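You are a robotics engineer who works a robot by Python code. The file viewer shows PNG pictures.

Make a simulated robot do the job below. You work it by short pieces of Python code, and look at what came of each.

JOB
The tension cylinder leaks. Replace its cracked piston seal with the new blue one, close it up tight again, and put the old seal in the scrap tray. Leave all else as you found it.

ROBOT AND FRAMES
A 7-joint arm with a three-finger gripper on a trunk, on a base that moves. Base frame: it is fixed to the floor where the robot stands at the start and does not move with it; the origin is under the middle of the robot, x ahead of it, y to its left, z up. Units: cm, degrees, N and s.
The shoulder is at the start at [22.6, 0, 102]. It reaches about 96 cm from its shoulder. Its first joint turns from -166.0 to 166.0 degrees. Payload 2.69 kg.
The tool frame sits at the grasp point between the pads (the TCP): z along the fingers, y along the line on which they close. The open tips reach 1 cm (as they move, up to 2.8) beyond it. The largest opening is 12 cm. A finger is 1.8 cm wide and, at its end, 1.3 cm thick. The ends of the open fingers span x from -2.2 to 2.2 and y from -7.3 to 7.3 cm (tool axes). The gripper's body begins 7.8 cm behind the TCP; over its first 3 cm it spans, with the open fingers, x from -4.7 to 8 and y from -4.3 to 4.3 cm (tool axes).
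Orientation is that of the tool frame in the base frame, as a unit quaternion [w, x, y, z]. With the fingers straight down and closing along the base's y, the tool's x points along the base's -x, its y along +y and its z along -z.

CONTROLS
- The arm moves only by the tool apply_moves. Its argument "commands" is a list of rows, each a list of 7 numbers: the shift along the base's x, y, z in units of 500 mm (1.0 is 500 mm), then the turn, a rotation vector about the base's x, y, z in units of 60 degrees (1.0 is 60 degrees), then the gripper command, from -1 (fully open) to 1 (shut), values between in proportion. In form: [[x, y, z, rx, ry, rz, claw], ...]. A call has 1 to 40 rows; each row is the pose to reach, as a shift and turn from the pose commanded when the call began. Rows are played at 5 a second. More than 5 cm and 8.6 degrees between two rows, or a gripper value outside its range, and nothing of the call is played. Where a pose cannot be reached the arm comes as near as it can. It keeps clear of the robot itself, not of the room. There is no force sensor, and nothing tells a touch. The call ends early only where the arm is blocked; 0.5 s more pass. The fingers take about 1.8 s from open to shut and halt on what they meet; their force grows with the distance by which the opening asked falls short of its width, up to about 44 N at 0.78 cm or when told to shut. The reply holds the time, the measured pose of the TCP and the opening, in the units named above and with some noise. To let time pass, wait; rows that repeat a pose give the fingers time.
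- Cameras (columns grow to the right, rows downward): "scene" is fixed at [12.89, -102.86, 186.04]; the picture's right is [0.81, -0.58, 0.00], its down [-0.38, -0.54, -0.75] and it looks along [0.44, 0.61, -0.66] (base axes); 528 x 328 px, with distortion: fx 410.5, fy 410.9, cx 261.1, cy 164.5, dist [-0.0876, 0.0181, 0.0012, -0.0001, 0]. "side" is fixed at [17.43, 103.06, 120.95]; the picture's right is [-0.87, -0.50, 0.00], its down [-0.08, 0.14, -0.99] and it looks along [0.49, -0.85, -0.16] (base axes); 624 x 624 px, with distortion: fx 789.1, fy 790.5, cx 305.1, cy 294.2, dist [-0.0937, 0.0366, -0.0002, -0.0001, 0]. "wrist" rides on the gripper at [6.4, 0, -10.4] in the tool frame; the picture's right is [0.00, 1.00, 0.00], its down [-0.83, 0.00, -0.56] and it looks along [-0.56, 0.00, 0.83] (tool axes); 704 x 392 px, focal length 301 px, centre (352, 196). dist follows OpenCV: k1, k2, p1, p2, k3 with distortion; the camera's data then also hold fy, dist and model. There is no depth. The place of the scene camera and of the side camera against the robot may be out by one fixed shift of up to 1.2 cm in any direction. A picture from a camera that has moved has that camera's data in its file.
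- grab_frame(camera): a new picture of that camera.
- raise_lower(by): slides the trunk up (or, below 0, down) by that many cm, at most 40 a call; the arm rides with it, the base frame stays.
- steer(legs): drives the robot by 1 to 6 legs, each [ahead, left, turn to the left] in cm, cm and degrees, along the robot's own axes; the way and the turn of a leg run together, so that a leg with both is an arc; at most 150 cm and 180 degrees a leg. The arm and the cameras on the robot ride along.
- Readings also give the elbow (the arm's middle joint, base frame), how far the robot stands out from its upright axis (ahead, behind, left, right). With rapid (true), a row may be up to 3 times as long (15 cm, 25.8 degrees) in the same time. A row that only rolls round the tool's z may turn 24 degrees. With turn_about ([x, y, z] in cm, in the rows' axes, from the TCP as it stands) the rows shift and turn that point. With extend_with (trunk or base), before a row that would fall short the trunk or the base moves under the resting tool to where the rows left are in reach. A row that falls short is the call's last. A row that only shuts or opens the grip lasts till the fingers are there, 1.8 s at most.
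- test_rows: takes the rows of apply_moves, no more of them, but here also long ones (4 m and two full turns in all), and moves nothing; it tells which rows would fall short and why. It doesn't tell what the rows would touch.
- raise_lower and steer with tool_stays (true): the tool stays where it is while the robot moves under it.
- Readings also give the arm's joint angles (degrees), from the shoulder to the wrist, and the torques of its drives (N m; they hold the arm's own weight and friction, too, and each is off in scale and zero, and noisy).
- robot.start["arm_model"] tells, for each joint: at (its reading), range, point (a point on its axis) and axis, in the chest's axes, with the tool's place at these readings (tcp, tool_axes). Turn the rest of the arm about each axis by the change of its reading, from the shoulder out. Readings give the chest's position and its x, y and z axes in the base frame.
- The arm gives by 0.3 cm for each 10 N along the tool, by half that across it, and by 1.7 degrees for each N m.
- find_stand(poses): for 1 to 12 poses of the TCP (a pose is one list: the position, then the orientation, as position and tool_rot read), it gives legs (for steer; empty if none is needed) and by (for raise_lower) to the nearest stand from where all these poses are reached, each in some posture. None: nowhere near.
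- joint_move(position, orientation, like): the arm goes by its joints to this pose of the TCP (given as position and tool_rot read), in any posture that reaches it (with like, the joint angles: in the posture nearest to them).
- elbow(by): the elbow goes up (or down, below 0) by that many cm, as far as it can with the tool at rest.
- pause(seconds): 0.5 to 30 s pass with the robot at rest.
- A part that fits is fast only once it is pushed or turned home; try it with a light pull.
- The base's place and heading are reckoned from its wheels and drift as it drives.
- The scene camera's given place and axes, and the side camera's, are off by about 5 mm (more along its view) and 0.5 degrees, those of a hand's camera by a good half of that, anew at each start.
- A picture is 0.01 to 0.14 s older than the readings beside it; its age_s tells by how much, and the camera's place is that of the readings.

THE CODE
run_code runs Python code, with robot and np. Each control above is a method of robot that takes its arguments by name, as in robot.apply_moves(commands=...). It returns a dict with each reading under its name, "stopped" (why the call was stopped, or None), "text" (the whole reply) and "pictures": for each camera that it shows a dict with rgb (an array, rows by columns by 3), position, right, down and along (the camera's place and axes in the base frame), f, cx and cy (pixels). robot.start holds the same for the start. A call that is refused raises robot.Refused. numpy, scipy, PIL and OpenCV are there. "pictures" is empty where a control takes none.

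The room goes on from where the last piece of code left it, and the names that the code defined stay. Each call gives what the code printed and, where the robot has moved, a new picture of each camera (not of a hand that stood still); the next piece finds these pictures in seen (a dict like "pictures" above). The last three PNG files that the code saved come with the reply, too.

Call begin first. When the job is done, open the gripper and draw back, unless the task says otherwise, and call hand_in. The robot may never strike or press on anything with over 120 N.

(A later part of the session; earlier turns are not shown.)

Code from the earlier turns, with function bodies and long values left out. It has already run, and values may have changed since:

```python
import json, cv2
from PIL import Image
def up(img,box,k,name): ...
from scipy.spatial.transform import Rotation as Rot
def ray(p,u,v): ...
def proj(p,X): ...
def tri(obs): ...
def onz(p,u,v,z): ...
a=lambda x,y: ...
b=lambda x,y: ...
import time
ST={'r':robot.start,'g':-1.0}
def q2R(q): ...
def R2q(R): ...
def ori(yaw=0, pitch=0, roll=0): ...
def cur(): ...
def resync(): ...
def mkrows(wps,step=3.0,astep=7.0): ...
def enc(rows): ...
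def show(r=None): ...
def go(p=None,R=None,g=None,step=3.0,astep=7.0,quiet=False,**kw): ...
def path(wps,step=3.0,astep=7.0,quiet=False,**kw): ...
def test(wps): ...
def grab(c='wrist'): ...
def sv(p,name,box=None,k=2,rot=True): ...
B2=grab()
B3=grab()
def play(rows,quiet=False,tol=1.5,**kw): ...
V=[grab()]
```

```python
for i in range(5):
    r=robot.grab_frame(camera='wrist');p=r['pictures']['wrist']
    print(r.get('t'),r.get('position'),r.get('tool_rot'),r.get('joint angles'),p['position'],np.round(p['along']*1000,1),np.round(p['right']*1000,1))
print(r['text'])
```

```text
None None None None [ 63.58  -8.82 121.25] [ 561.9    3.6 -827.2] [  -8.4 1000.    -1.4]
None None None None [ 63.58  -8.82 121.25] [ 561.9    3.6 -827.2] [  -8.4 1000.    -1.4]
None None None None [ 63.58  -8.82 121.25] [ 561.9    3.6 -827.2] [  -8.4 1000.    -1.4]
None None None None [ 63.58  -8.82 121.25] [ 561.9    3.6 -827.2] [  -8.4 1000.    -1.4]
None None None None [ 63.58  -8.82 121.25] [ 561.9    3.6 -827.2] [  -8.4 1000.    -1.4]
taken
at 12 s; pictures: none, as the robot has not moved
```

```python
for i in range(5):
    r=robot.pause(seconds=0.5);p=grab()
    print(r['position'],r['tool_rot'],r['joint angles'],r['opening'],p['position'],np.round(p['along']*1000,1),np.round(p['right']*1000,1))
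r=robot.raise_lower(by=1.5);ST['r']=r;resync();print(r['text'])
poses=[((74,-9,110),ori(0,0)),((76,-9,109),ori(45,0)),((76,-9,109),ori(90,0)),((76,-9,109),ori(135,0)),((76,-9,109),ori(180,0))]
test([(p,R,-1) for p,R in poses])
```

```text
[70.1, -8.9, 111.0] [0.003, -0.002, 1.0, 0.001] [-36.4, 113.5, 64.9, 84.3, 67.0, 115.2, 121.4] 11.98 [ 63.7   -9.09 121.23] [ 560.9    5.9 -827.9] [  -8.6 1000.     1.2]
[70.1, -8.91, 111.0] [0.003, -0.002, 1.0, 0.002] [-36.4, 113.5, 64.9, 84.3, 67.0, 115.2, 121.4] 11.98 [ 63.7   -9.1  121.23] [ 561.     5.9 -827.8] [  -8.6 1000.     1.3]
[70.1, -8.91, 111.0] [0.003, -0.002, 1.0, 0.001] [-36.4, 113.5, 64.9, 84.3, 67.0, 115.2, 121.4] 11.98 [ 63.7   -9.09 121.22] [ 561.     5.8 -827.8] [  -8.6 1000.     1.2]
[70.1, -8.91, 111.0] [0.003, -0.002, 1.0, 0.001] [-36.4, 113.5, 64.9, 84.3, 67.0, 115.2, 121.4] 11.98 [ 63.7   -9.09 121.22] [ 561.     5.8 -827.8] [  -8.6 1000.     1.2]
[70.1, -8.91, 111.0] [0.003, -0.002, 1.0, 0.001] [-36.4, 113.5, 64.9, 84.3, 67.0, 115.2, 121.4] 11.98 [ 63.7   -9.09 121.22] [ 561.     5.8 -827.8] [  -8.6 1000.     1.2]
t: 15.8
position: [70.17, -8.79, 112.33]
tool_rot: [0.003, -0.002, 1.0, 0.002]
opening: 11.98
joint angles: [-36.2, 113.8, 64.7, 83.7, 66.9, 115.5, 121.6]
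joint torques: [0.2, 13.24, -6.77, -3.98, -0.06, 0.16, 0.09]
elbow: [50.6, 16.27, 118.94]
trunk travel left (down, up): [-61.2, 0.1]
robot x, y, heading: [0.11, -0.23, -0.1]
stands out: [75.1, 30.6, 30.6, 30.6]
chest position: [12.62, 0.0, 103.15]
chest axes: [[1.0, 0.0, -0.0003], [0.0, 1.0, 0.0], [0.0003, 0.0, 1.0]]
every row is in reach
at 16 s; pictures: scene, wrist, side
```

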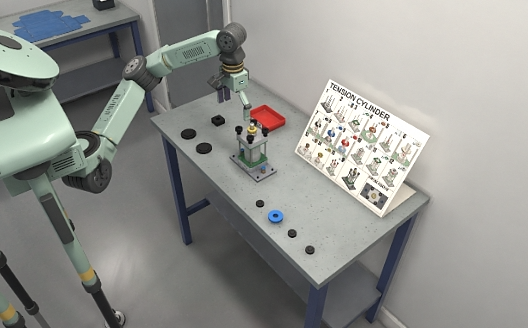

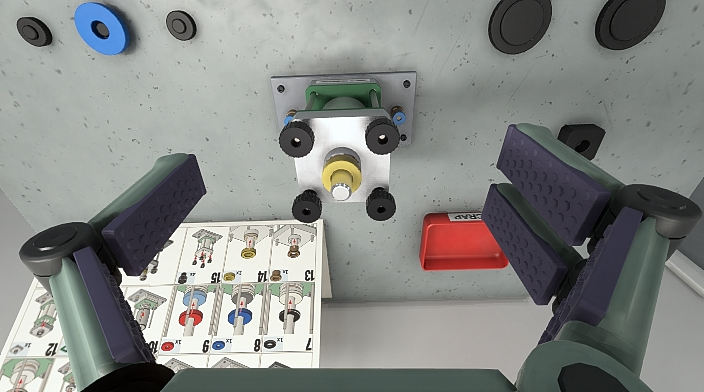

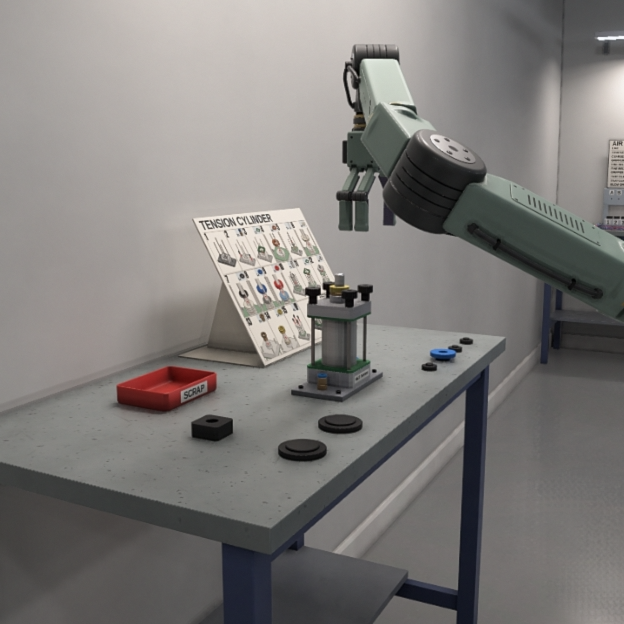

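```python
def view(wait=True):
    r=robot.pause(seconds=0.5) if wait else ST['r']
    ST['r']=r
    p=dict(grab());p['tcp']=np.array(r['position'],float);p['q']=np.array(r['tool_rot'],float);p['J']=np.array(r['joint angles'],float)
    p['cp']=ST['p'].copy();p['cR']=ST['R'];p['chest']=np.array(r['chest position']);p['cax']=np.array(r['chest axes']);p['open']=r['opening'];p['T']=np.array(r['joint torques'])
    return p
V=[]
for p,R in [((72,-9,109),ori(0,0)),((76,-9,108.5),ori(0,0)),((76,-9,108.5),ori(45,0)),((76,-9,108.5),ori(90,0)),((76,-9,108.5),ori(135,0)),((76,-9,108.5),ori(180,0)),((76,-9,108.5),ori(225,0)),((76,-9,108.5),ori(270,0))]:
    go(p,R,quiet=True);V.append(view());show()
def mosaic(ims,n,name,k=1):
    h,w=ims[0].shape[:2];m=(len(ims)+n-1)//n
    M=np.zeros((h*m,w*n,3),np.uint8)
    for i,im in enumerate(ims): M[i//n*h:(i//n+1)*h,i%n*w:(i%n+1)*w]=im
    Image.fromarray(M).resize((int(w*n*k),int(h*m*k)),Image.LANCZOS).save(name)
mosaic([v['rgb'] for v in V],2,'a.png')
for v in V:
    Rt=q2R(v['q']);C=np.stack([v['right'],v['down'],v['along']],1)
    print(Rt.inv().apply(v['position']-v['tcp']), v['cR'].inv().apply(v['position']-v['cp']), np.degrees((Rt.inv()*Rot.from_matrix(C)).as_rotvec()))
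```

```text
t 17.0 p [ 71.96  -9.18 109.08] err [-0.04 -0.18  0.08] ypr [ 0.23  0.23 -0.11] open 11.98 J [-35.3, 111.0, 67.5, 83.7, 69.5, 113.3, 122.8] T [0.09, 13.77, -7.34, -3.1, 0.02, 0.14, 0.03] elb [51.62, 16.57, 117.37] stop None
t 18.4 p [ 75.95  -9.   108.41] err [-0.05  0.   -0.09] ypr [0.11 0.34 0.  ] open 11.98 J [-31.0, 110.7, 70.7, 74.9, 73.2, 113.1, 128.8] T [0.42, 14.29, -6.5, -2.42, -0.03, 0.11, 0.05] elb [52.95, 14.49, 117.02] stop None
t 20.6 p [ 75.94  -9.18 108.5 ] err [-0.06 -0.18  0.  ] ypr [44.92 -0.06 -0.15] open 11.98 J [-32.1, 113.8, 74.2, 75.3, 69.7, 109.8, 84.9] T [0.36, 13.77, -7.22, -3.21, 0.01, 0.21, 0.15] elb [52.24, 14.37, 118.42] stop None
t 22.9 p [ 75.92  -9.22 108.5 ] err [-0.08 -0.22  0.  ] ypr [89.84 -0.08 -0.41] open 11.98 J [-33.3, 117.6, 79.0, 75.7, 65.2, 105.9, 41.6] T [0.33, 13.69, -7.22, -4.35, 0.01, 0.2, 0.14] elb [50.87, 14.38, 120.6] stop None
t 25.2 p [ 75.89  -9.2  108.46] err [-0.11 -0.2  -0.04] ypr [135.08   0.06  -0.15] open 11.98 J [-33.7, 119.3, 81.4, 75.8, 63.0, 104.2, -2.8] T [0.39, 13.19, -6.77, -4.82, -0.01, 0.01, 0.11] elb [50.14, 14.45, 121.86] stop None
t 27.5 p [ 75.96  -9.1  108.48] err [-0.04 -0.1  -0.02] ypr [179.89   0.11  -0.34] open 11.98 J [-33.4, 118.4, 80.3, 75.8, 64.2, 105.2, -48.2] T [0.62, 13.12, -7.06, -4.77, -0.03, 0.01, 0.06] elb [50.49, 14.35, 121.37] stop None
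t 29.7 p [ 76.    -9.17 108.62] err [ 0.   -0.17  0.12] ypr [-134.97    0.24   -0.27] open 11.98 J [-33.4, 120.1, 82.5, 75.4, 62.1, 103.8, -92.3] T [-0.04, 13.5, -6.81, -4.71, -0.03, 0.07, 0.14] elb [50.26, 13.89, 121.81] stop None
t 31.9 p [ 75.96  -9.17 108.64] err [-0.04 -0.17  0.14] ypr [-89.84   0.24  -0.24] open 11.98 J [-33.3, 119.4, 81.6, 75.2, 62.8, 104.7, -137.7] T [0.2, 13.29, -6.61, -4.38, -0.01, 0.15, 0.14] elb [50.53, 14.07, 121.44] stop None
[  6.43   0.06 -10.34] [  6.43  -0.12 -10.45] [-26.48 -26.27  86.87]
[  6.3   -0.09 -10.52] [  6.29  -0.1  -10.47] [-26.57 -26.41  86.7 ]
[  6.32  -0.01 -10.36] [  6.51  -0.06 -10.35] [-26.41 -26.48  86.71]
[  6.35  -0.11 -10.52] [  6.59   0.06 -10.51] [-26.47 -26.35  87.  ]
[  6.36  -0.19 -10.4 ] [  6.41   0.05 -10.37] [-26.42 -26.39  87.01]
[  6.5    0.03 -10.49] [  6.44   0.21 -10.48] [-26.51 -26.38  87.02]
[  6.61  -0.08 -10.35] [  6.45   0.08 -10.5 ] [-26.51 -26.36  87.  ]
[  6.56  -0.09 -10.23] [  6.35  -0.11 -10.4 ] [-26.63 -26.36  87.04]
at 32 s; pictures: scene, wrist, side, a.png
```

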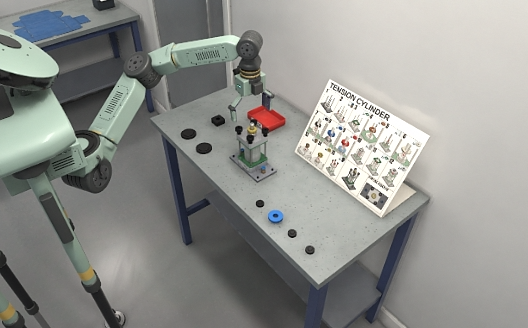

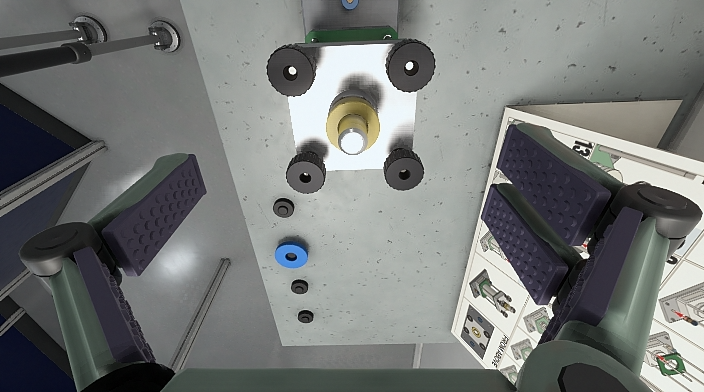

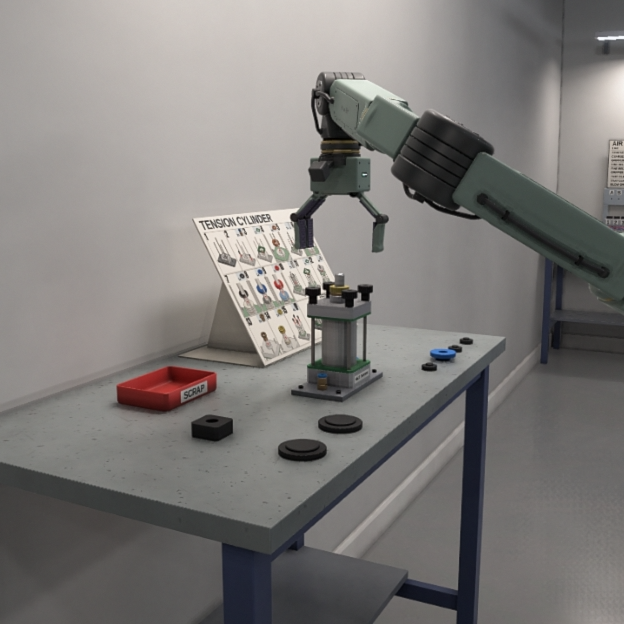

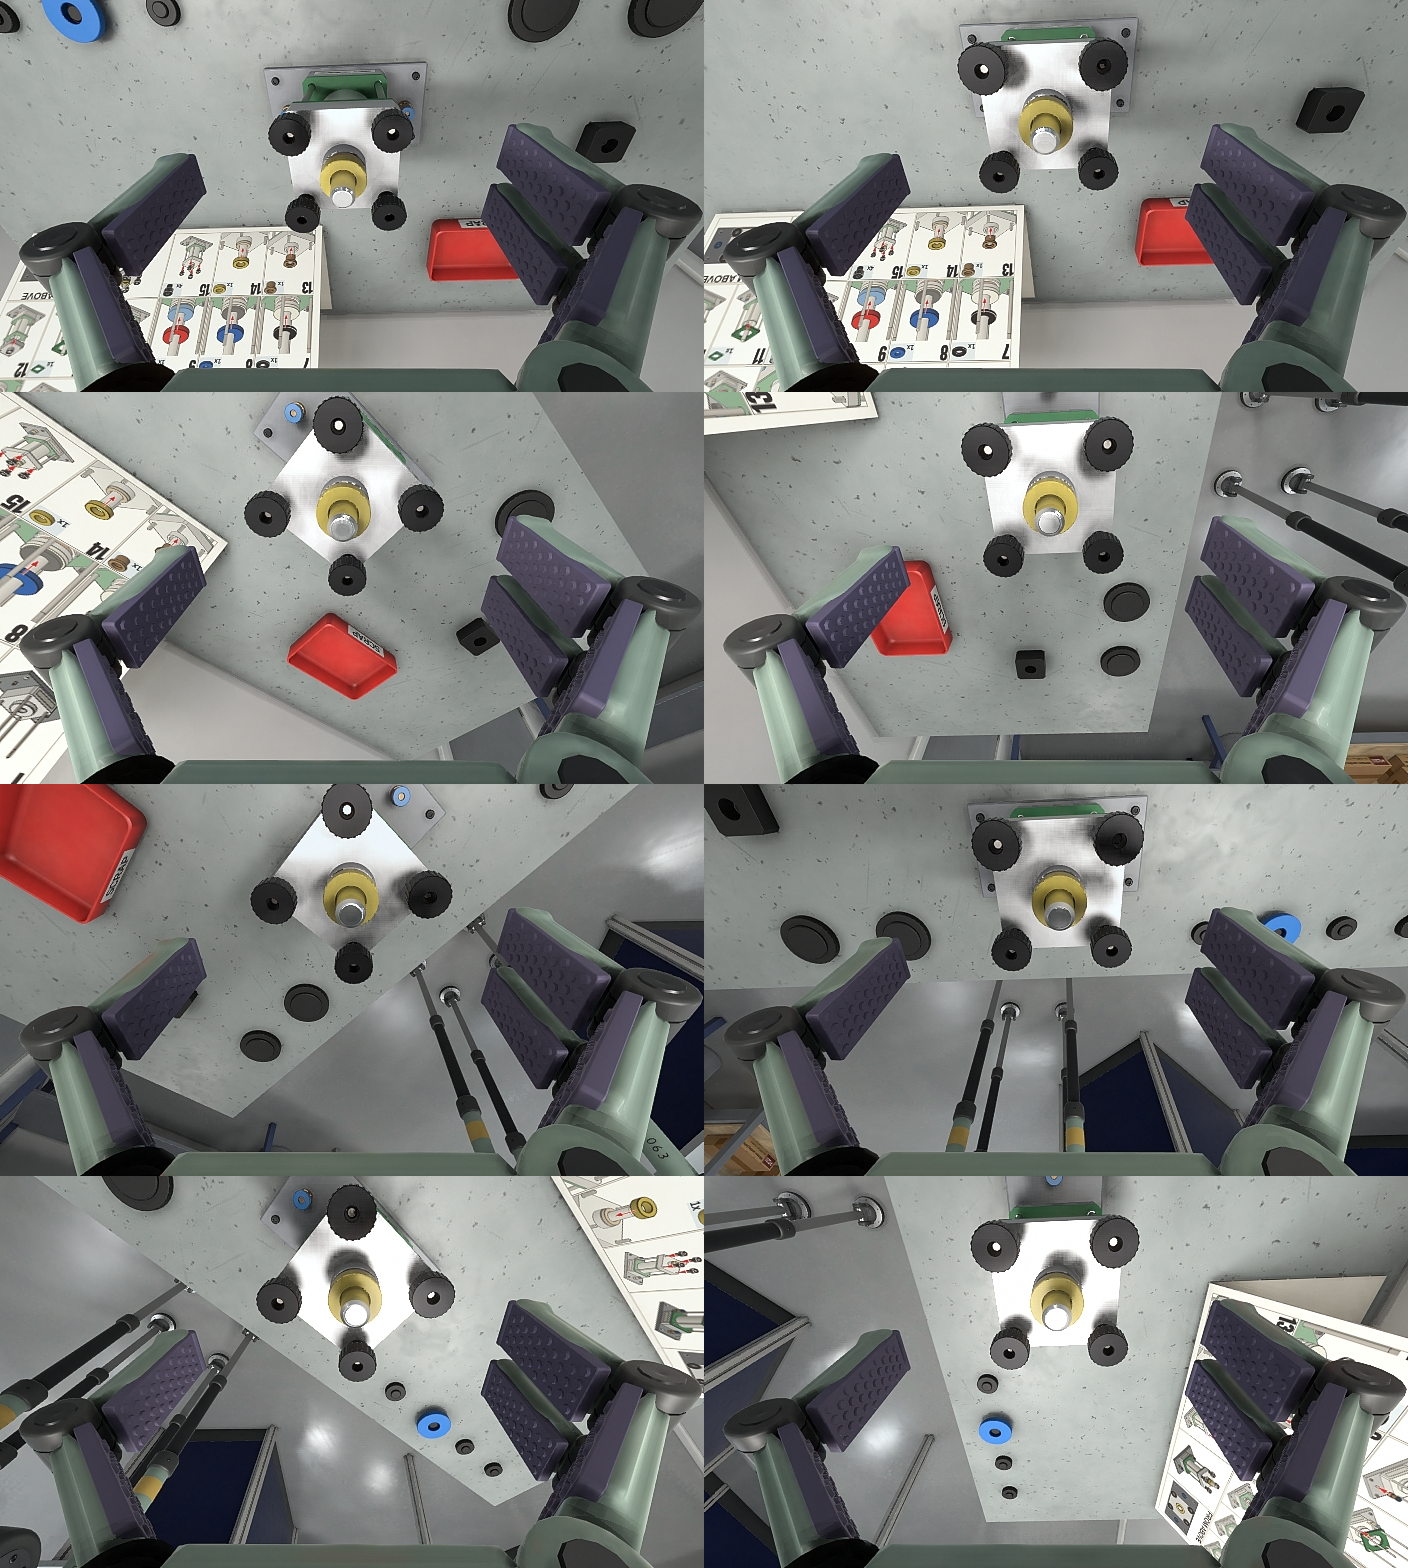

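```python
go((76,-9,109),ori(135,0),quiet=True);go((76,-9,109),ori(0,0),quiet=True)
P2=[((70,-9,106),ori(0,25)),((67,-9,102),ori(0,40)),((64,-9,97),ori(0,35)),((66,-20,104),ori(0,10)),((68,-28,100),ori(0,0)),((68,-38,98),ori(0,0)),((66,-44,98),ori(-30,0)),((68,-30,100),ori(60,0)),((74,-22,108),ori(90,0))]
test([(p,R,-1) for p,R in P2])
```

```text
every row is in reach
at 41 s; pictures: scene, wrist, side
```

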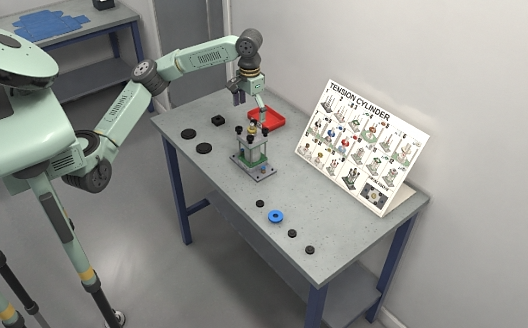

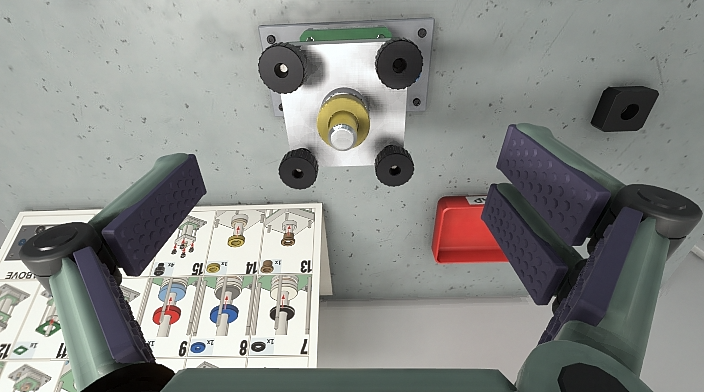

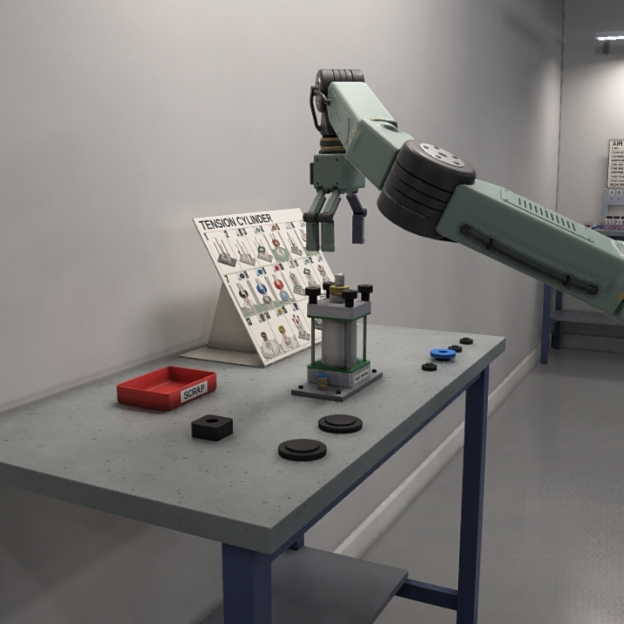

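```python
for p,R in P2[:3]:
    go(p,R,quiet=True);V.append(view());show()
sv(V[-2],'a.png',(200,0,504,392),4);sv(V[-1],'b.png',(200,0,504,392),4)
```

```text
t 42.7 p [ 69.88  -9.25 106.13] err [-0.12 -0.25  0.13] ypr [  0.38 -24.82  -0.67] open 11.98 J [-49.4, 110.5, 64.7, 113.7, 83.9, 94.2, 111.0] T [-0.04, 9.96, -6.73, -4.93, 0.56, -0.14, 0.12] elb [46.66, 23.42, 117.67] stop None
t 44.3 p [ 67.11  -9.03 102.08] err [ 0.11 -0.03  0.08] ypr [ -0.09 -39.88  -0.09] open 11.98 J [-56.0, 108.7, 66.5, 133.6, 100.0, 87.2, 97.8] T [0.21, 8.88, -6.36, -5.15, 0.82, -0.04, 0.13] elb [43.78, 26.11, 116.5] stop None
t 45.6 p [63.93 -9.23 96.89] err [-0.07 -0.23 -0.11] ypr [  0.  -34.8   0. ] open 11.98 J [-56.0, 106.8, 70.8, 138.7, 99.5, 86.9, 93.5] T [0.35, 8.97, -6.63, -5.25, 0.74, 0.07, 0.03] elb [44.42, 26.36, 115.05] stop None
at 46 s; pictures: scene, wrist, side, a.png, b.png
```

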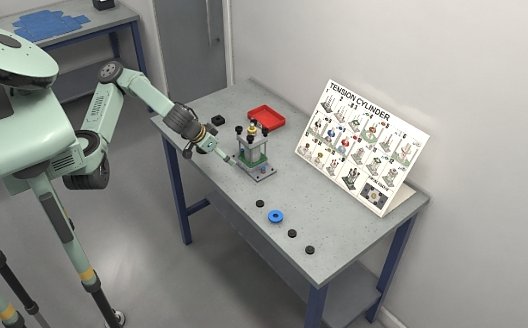

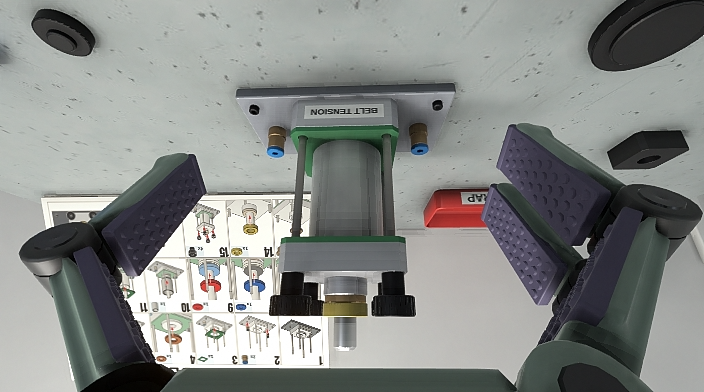

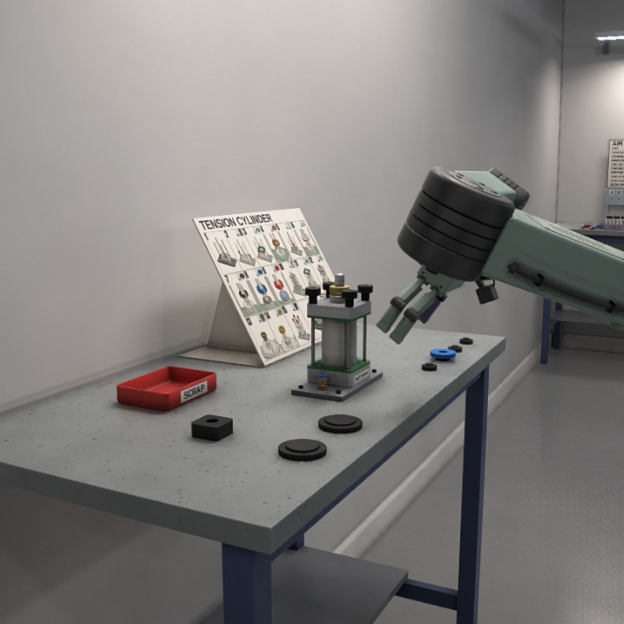

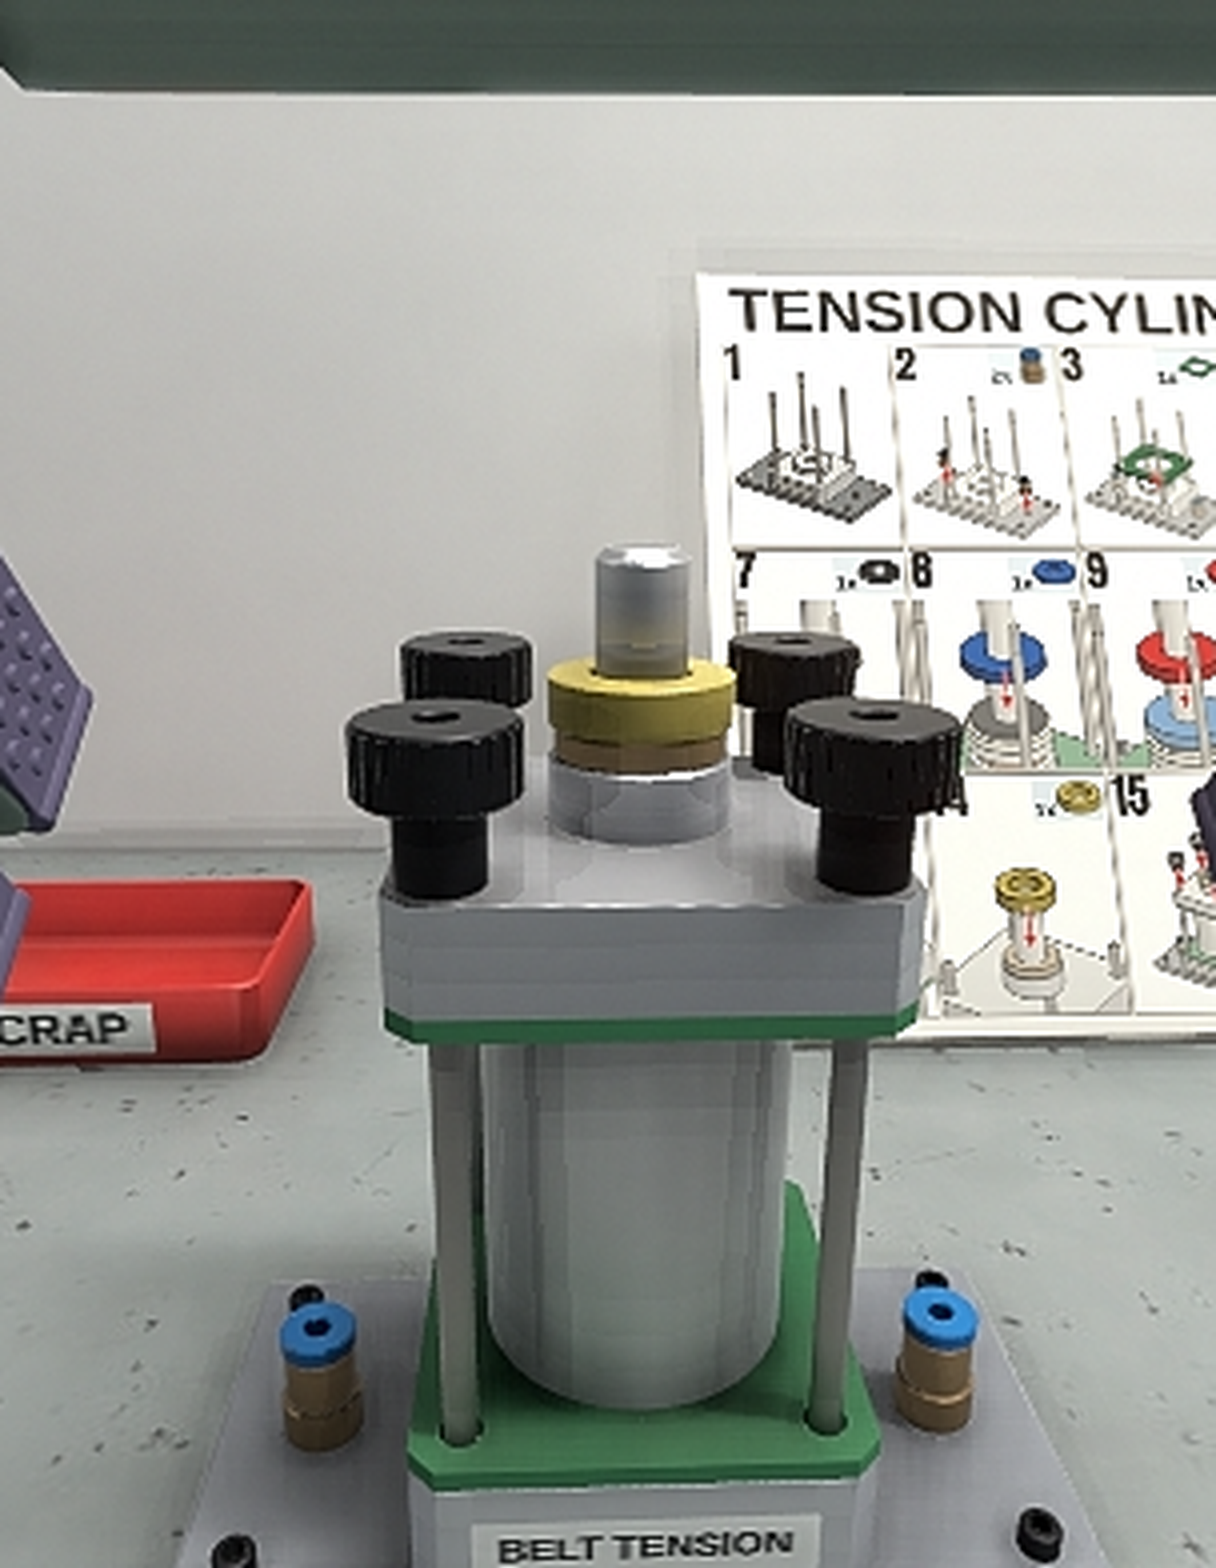

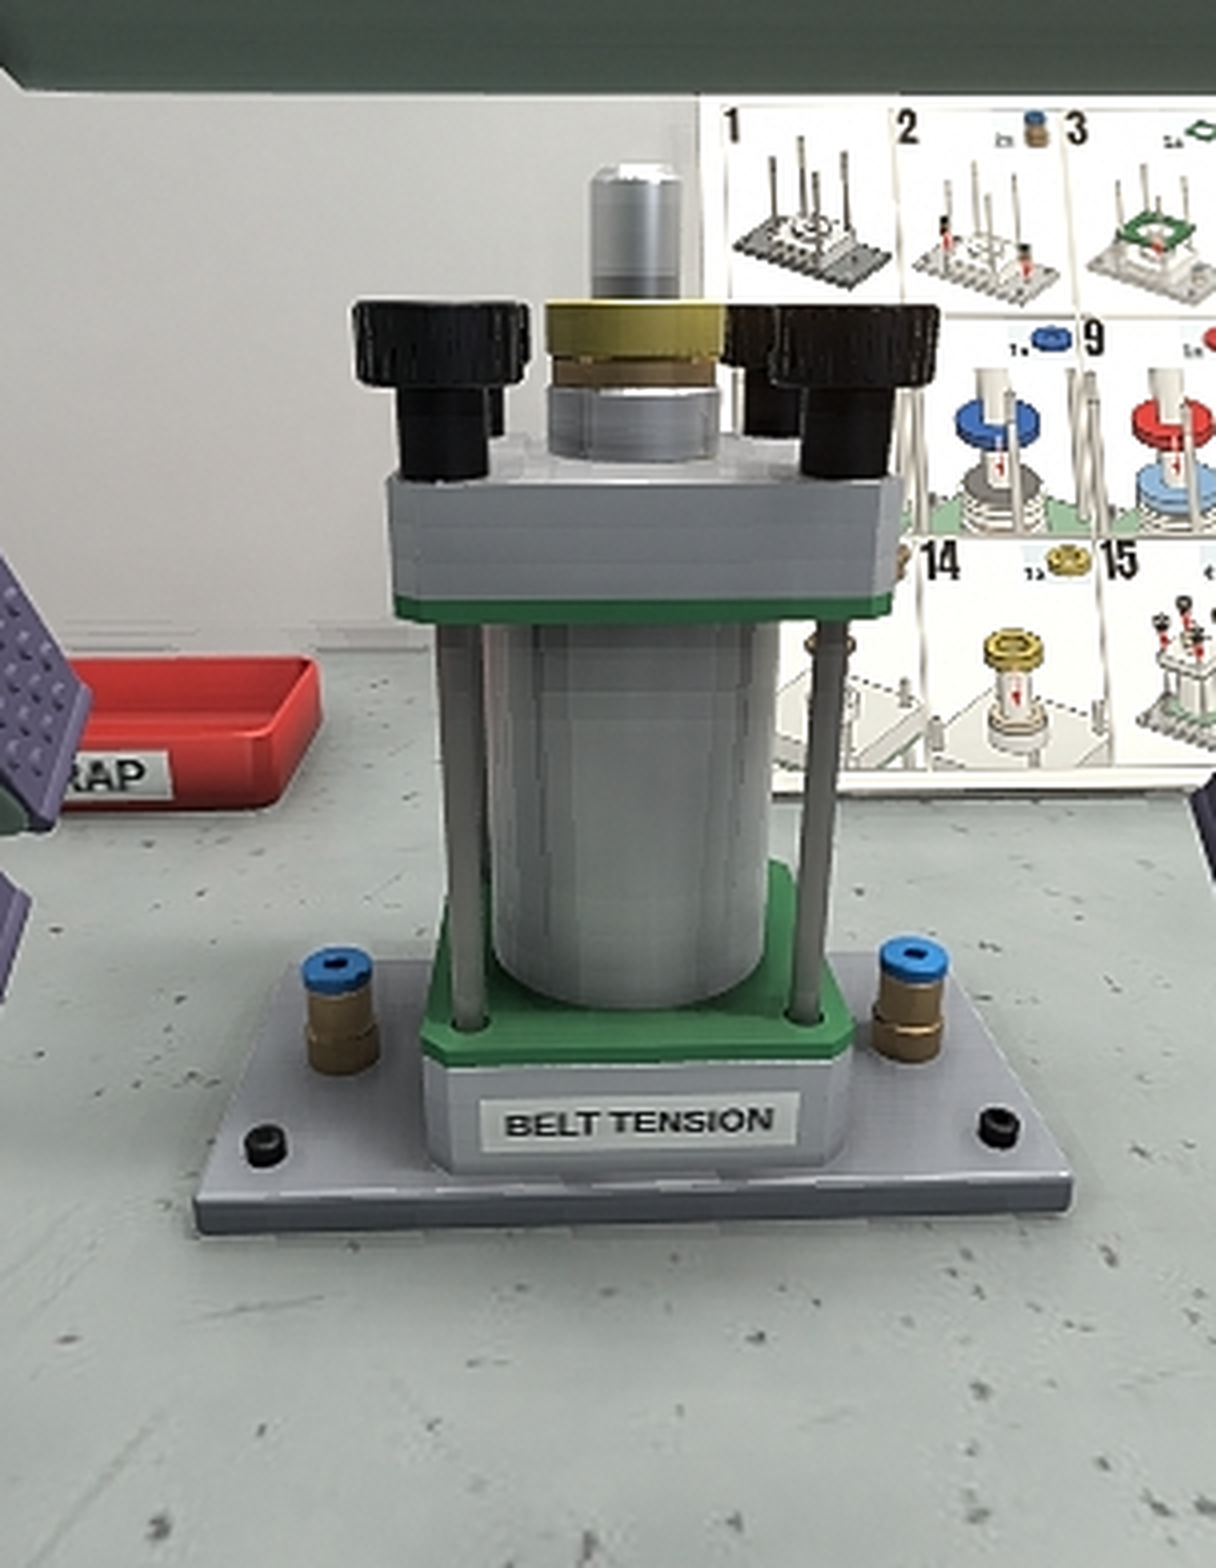

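```python
n0=len(V)
for p,R in [((64,-22,103),ori(0,15)),((68,-28,100),ori(0,0)),((68,-36,96),ori(0,0)),((67,-46,96),ori(0,0)),((68,-36,96),ori(60,0)),((70,-28,100),ori(120,0))]:
    go(p,R,quiet=True);V.append(view());show()
mosaic([v['rgb'] for v in V[n0:]],2,'a.png')
```

```text
t 47.5 p [ 63.98 -22.13 103.12] err [-0.02 -0.13  0.12] ypr [ -0.2  -15.06  -0.2 ] open 11.98 J [-29.8, 114.2, 71.5, 109.9, 75.8, 96.1, 96.0] T [-0.08, 9.81, -7.27, -5.51, 0.34, 0.01, 0.02] elb [52.3, 13.28, 119.32] stop None
t 49.0 p [ 68.03 -28.19 100.05] err [ 0.03 -0.19  0.05] ypr [-0.23  0.11 -0.11] open 11.98 J [-14.6, 109.3, 80.2, 86.9, 70.8, 100.2, 104.4] T [-0.5, 14.29, -7.63, -3.28, -0.02, -0.02, 0.02] elb [56.47, 5.0, 115.91] stop None
t 50.5 p [ 68.1  -35.99  95.98] err [ 0.1   0.01 -0.02] ypr [-0.11 -0.   -0.11] open 11.98 J [-2.5, 106.5, 85.7, 78.4, 74.5, 97.3, 102.6] T [0.15, 14.68, -7.71, -2.29, -0.02, 0.08, 0.05] elb [57.04, -1.91, 114.15] stop None
t 52.2 p [ 66.82 -46.09  95.98] err [-0.18 -0.09 -0.02] ypr [-0.23 -0.   -0.11] open 11.98 J [15.0, 105.7, 89.1, 60.0, 76.5, 98.4, 103.9] T [0.22, 16.79, -6.76, -2.18, -0.11, 0.14, 0.12] elb [55.02, -12.4, 113.18] stop None
t 54.9 p [ 67.94 -35.94  96.05] err [-0.06  0.06  0.05] ypr [60.  0.  0.] open 11.98 J [-2.8, 109.6, 89.3, 78.8, 70.9, 94.4, 43.1] T [0.25, 13.74, -7.32, -4.05, -0.12, 0.14, 0.1] elb [56.73, -1.76, 115.62] stop None
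t 57.5 p [ 70.08 -28.04 100.05] err [ 0.08 -0.04  0.05] ypr [120.1    0.14  -0.21] open 11.98 J [-14.1, 113.7, 85.9, 82.9, 67.1, 96.4, -11.1] T [0.6, 14.19, -7.64, -3.87, 0.03, 0.01, 0.12] elb [55.04, 4.54, 117.96] stop None
at 58 s; pictures: scene, wrist, side, a.png
```

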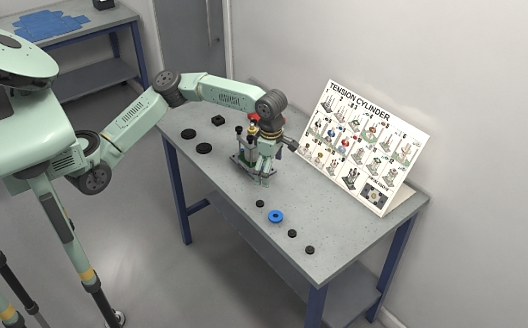

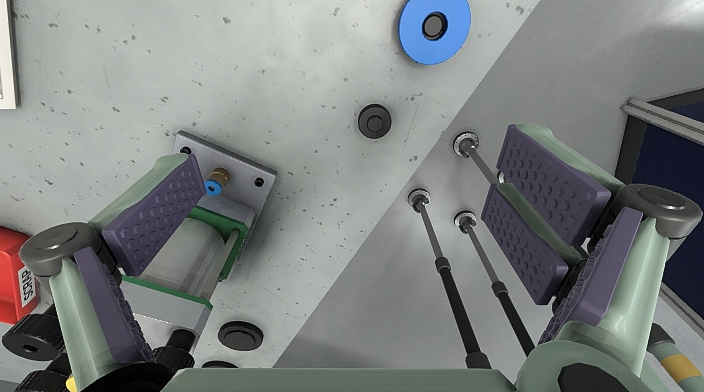

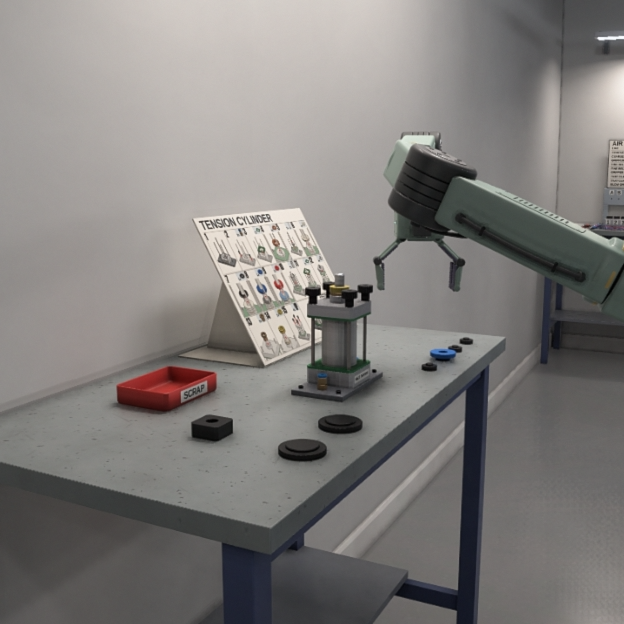

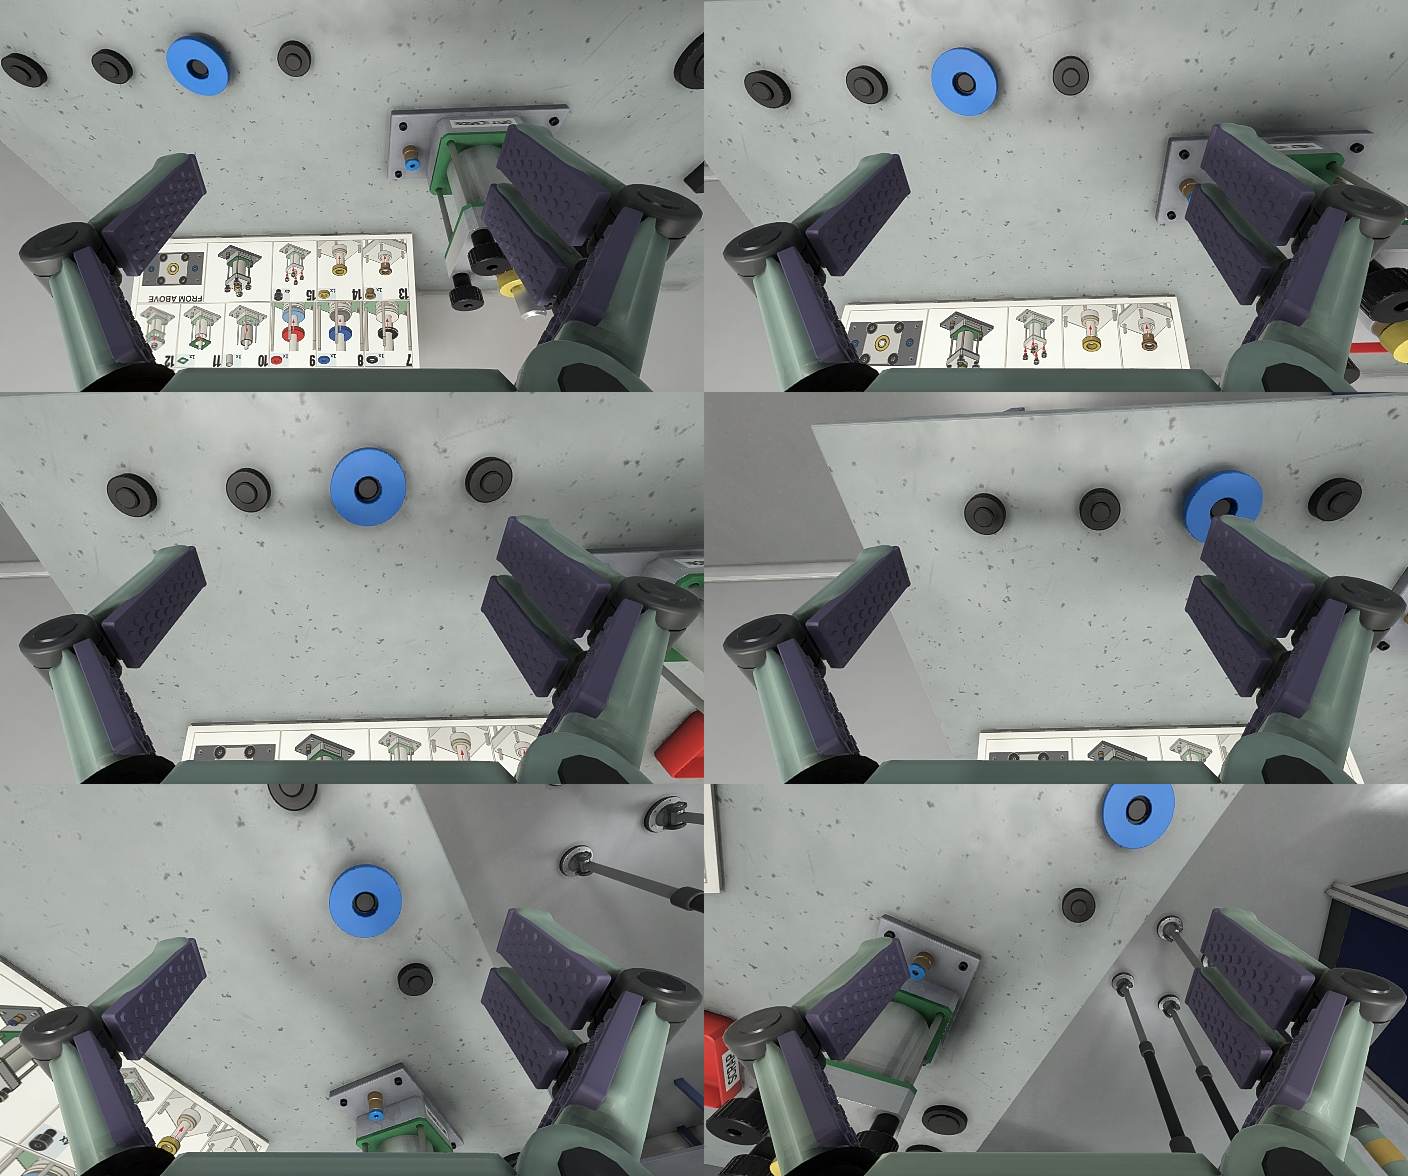

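```python
n0=len(V)
path([((70,-28,110),ori(60,0),-1),((70,-9,110),ori(0,0),-1),((70,8,110),ori(0,0),-1)])
for p,R in [((70,10,103),ori(0,0)),((68,16,97),ori(0,0)),((79,20,97),ori(0,0)),((82,10,100),ori(0,10)),((74,14,100),ori(90,0)),((72,12,100),ori(180,0))]:
    go(p,R,quiet=True);V.append(view());show()
mosaic([v['rgb'] for v in V[n0:]],2,'a.png')
```

```text
t 62.8 p [ 70.31   7.72 110.13] err [ 0.31 -0.28  0.13] ypr [-0.23  0.23 -0.23] open 11.98 J [-57.7, 112.4, 66.5, 87.4, 66.5, 112.7, 141.0] T [0.19, 13.01, -6.98, -4.08, 0.04, 0.19, 0.08] elb [42.83, 25.81, 118.93] stop None
t 64.2 p [ 70.11   9.86 103.15] err [ 0.11 -0.14  0.15] ypr [-0.11  0.23 -0.11] open 11.98 J [-62.1, 106.7, 70.5, 95.1, 70.6, 107.2, 141.3] T [0.11, 13.04, -7.63, -3.04, 0.02, 0.17, -0.04] elb [41.68, 28.63, 114.93] stop None
t 65.8 p [67.91 16.03 97.33] err [-0.09  0.03  0.33] ypr [-0.12  0.23 -0.23] open 11.98 J [-72.0, 103.1, 75.3, 101.3, 73.7, 101.4, 147.5] T [0.04, 12.65, -7.71, -2.99, 0.08, 0.15, 0.05] elb [36.71, 32.21, 112.88] stop None
t 67.5 p [78.8  19.91 96.97] err [-0.2  -0.09 -0.03] ypr [-0.    0.11 -0.23] open 11.98 J [-57.1, 103.2, 81.1, 72.8, 79.6, 102.2, 162.3] T [0.38, 15.74, -7.36, -1.62, 0.08, 0.09, 0.13] elb [44.44, 27.19, 112.34] stop None
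t 69.2 p [ 82.05   9.99 100.16] err [ 0.05 -0.01  0.16] ypr [ 0.03 -9.98 -0.35] open 11.98 J [-52.2, 105.4, 78.1, 80.1, 81.3, 95.2, 149.6] T [0.89, 14.62, -7.79, -2.81, 0.15, -0.05, 0.05] elb [46.58, 24.99, 113.92] stop None
t 72.6 p [ 74.03  13.85 100.12] err [ 0.03 -0.15  0.12] ypr [89.76  0.24 -0.24] open 11.98 J [-62.5, 111.9, 82.4, 87.6, 68.1, 97.6, 62.0] T [0.26, 12.92, -7.42, -4.46, 0.01, 0.14, 0.12] elb [40.77, 27.79, 117.38] stop None
t 76.1 p [72.13 11.81 99.95] err [ 0.13 -0.19 -0.05] ypr [179.89   0.23  -0.11] open 11.98 J [-64.2, 113.6, 81.9, 93.2, 66.0, 96.0, -31.9] T [0.1, 12.14, -7.61, -5.17, 0.01, -0.02, 0.14] elb [39.93, 27.81, 118.27] stop None
at 76 s; pictures: scene, wrist, side, a.png
```

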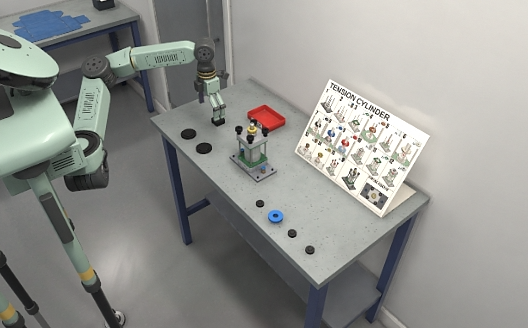

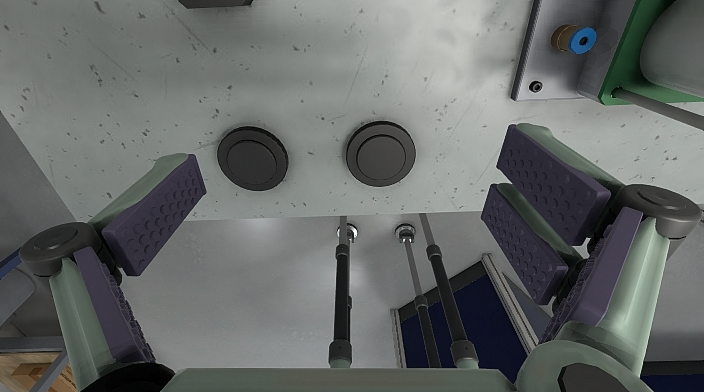

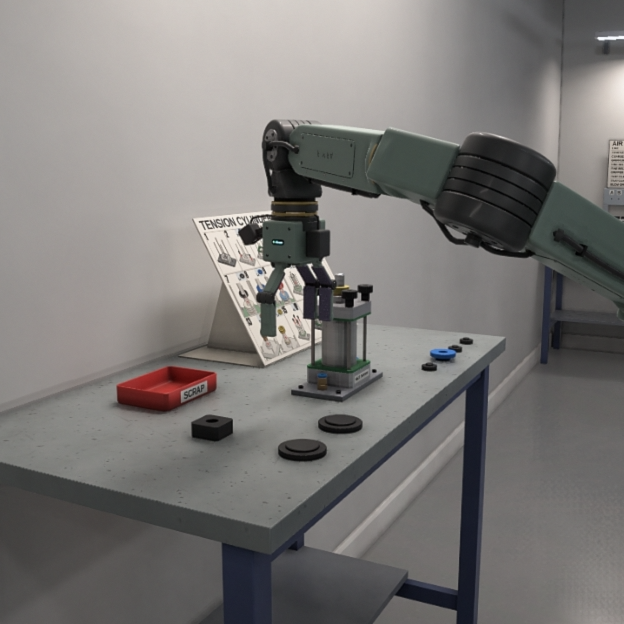

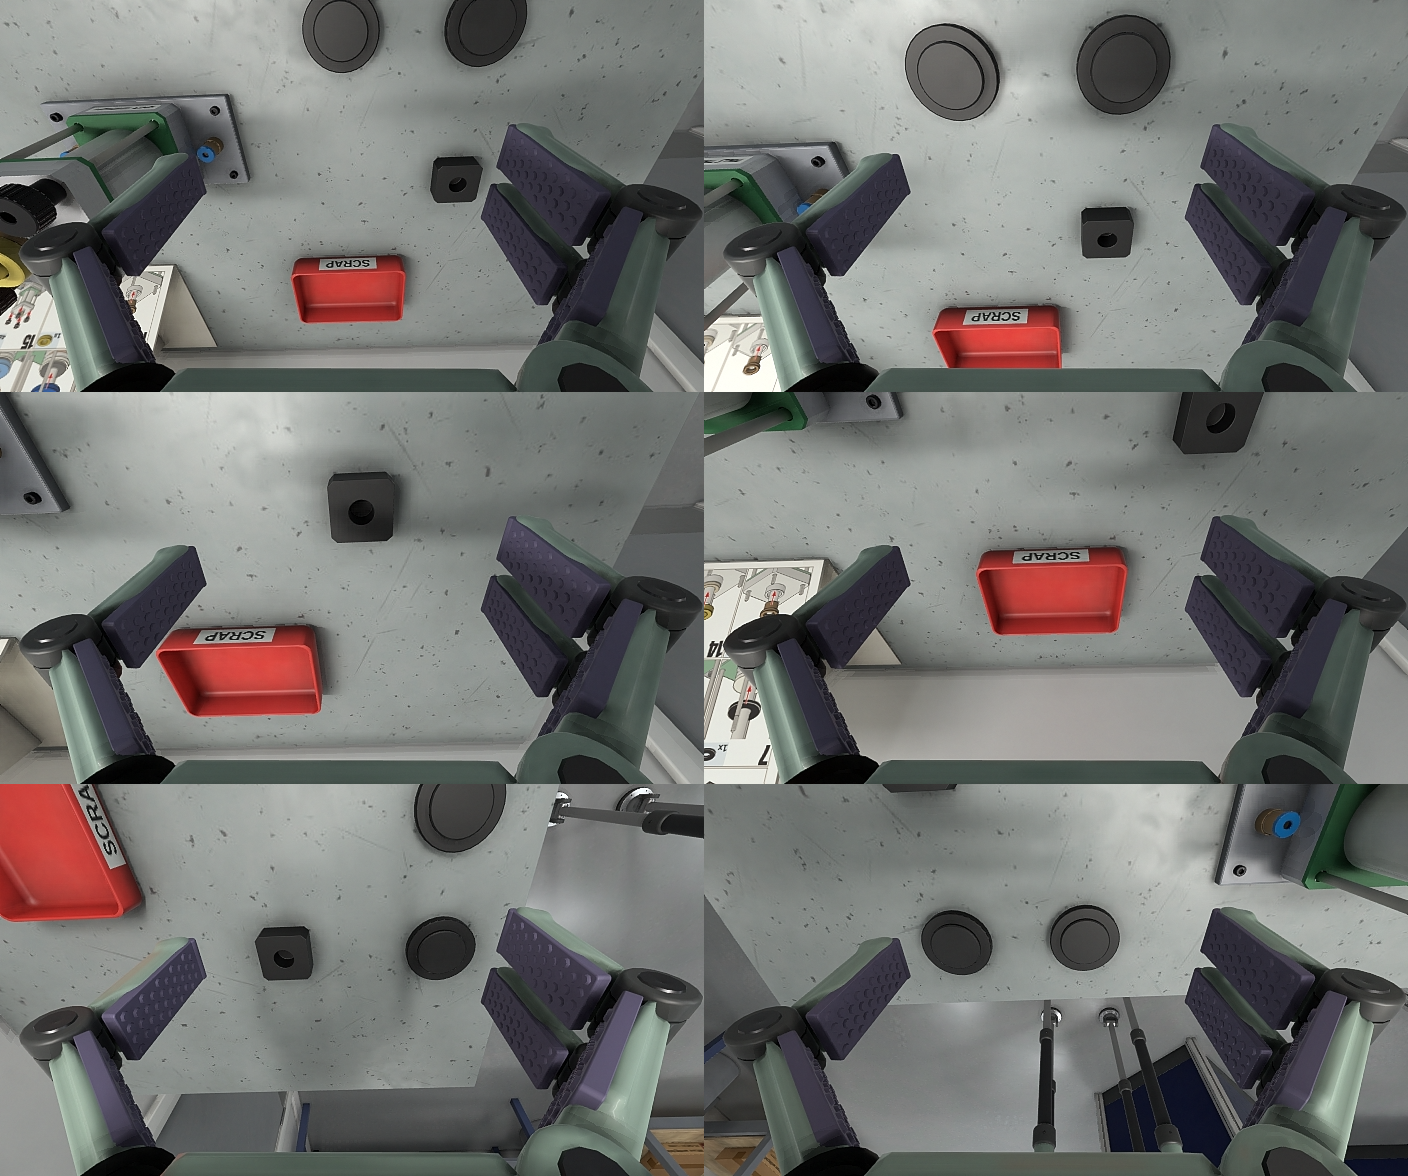

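```python
from scipy.optimize import least_squares
from scipy.sparse import lil_matrix
from scipy import ndimage as ndi
PX=15.;X0,X1,Y0,Y1=58.,112.,-58.,40.
GX,GY=np.meshgrid(X0+np.arange(int((X1-X0)*PX))/PX,Y0+np.arange(int((Y1-Y0)*PX))/PX,indexing='ij')
def tmask(rgb):
    m=cv2.medianBlur(rgb,7).astype(float);R,G,B=m[...,0],m[...,1],m[...,2]
    ok=(G>85)&(G<235)&((G-R)/G>0.005)&((G-R)/G<0.085)&(np.abs(G-B)/G<0.06)
    g=cv2.GaussianBlur(G,(0,0),1.5);gr=np.hypot(*np.gradient(g))
    ok&=gr<3.0
    ok=cv2.morphologyEx(ok.astype(np.uint8),cv2.MORPH_CLOSE,np.ones((3,3),np.uint8))
    ok=cv2.morphologyEx(ok,cv2.MORPH_OPEN,np.ones((11,11),np.uint8))
    ok[365:]=0
    return cv2.erode(ok,np.ones((3,3),np.uint8))
def ortho(p,z):
    uv=proj(p,np.stack([GX.ravel(),GY.ravel(),np.full(GX.size,z)],1)).astype(np.float32)
    dep=(np.stack([GX,GY,np.full(GX.shape,z)],-1)-p['position'])@p['along']
    u=uv[:,0].reshape(GX.shape);v=uv[:,1].reshape(GX.shape)
    g=np.log(p['rgb'].astype(np.float32).mean(2)+5)
    o=cv2.remap(g,u,v,cv2.INTER_CUBIC)
    m=cv2.remap(tmask(p['rgb']),u,v,cv2.INTER_NEAREST)*(dep>1)
    h=p['position'][2]-z
    res=np.sqrt(p['f']**2*h/np.maximum(dep,1)**3)
    m=(m*(res>4.5)).astype(np.float32)
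    hp=cv2.GaussianBlur(o*m,(0,0),1.0)/(cv2.GaussianBlur(m,(0,0),1.0)+1e-6)-cv2.GaussianBlur(o*m,(0,0),5)/(cv2.GaussianBlur(m,(0,0),5)+1e-6)
    return (hp*m).astype(np.float32),m,res
t0=time.time()
for z in [84.5,85,85.25,85.5,85.75,86,86.5]:
    o=[ortho(V[i],z) for i in (0,10,12,17,22)]
    print(z,[round(float((o[i][0]*o[j][0]).sum()/np.sqrt(((o[i][0]*o[j][1])**2).sum()*((o[j][0]*o[i][1])**2).sum()+1e-9)),2) for i,j in ((0,1),(0,2),(0,3),(3,4),(1,2))])
print(time.time()-t0)
mosaic([V[i]['rgb']*tmask(V[i]['rgb'])[...,None] for i in (0,3,10,13,17,22)],2,'a.png')
```

```text
code16:9: RuntimeWarning: divide by zero encountered in divide
  ok=(G>85)&(G<235)&((G-R)/G>0.005)&((G-R)/G<0.085)&(np.abs(G-B)/G<0.06)
84.5 [-0.01, 0.01, 0.05, -0.07, 0.01]
85 [0.1, -0.02, 0.01, 0.02, 0.0]
85.25 [0.21, 0.03, 0.17, 0.01, -0.02]
85.5 [-0.05, 0.15, 0.38, -0.0, -0.02]
85.75 [-0.0, 0.06, 0.21, 0.0, 0.0]
86 [0.01, -0.04, -0.01, 0.0, 0.0]
86.5 [-0.0, -0.02, -0.02, -0.01, -0.0]
8.17490005493164
at 76 s; pictures: a.png
```

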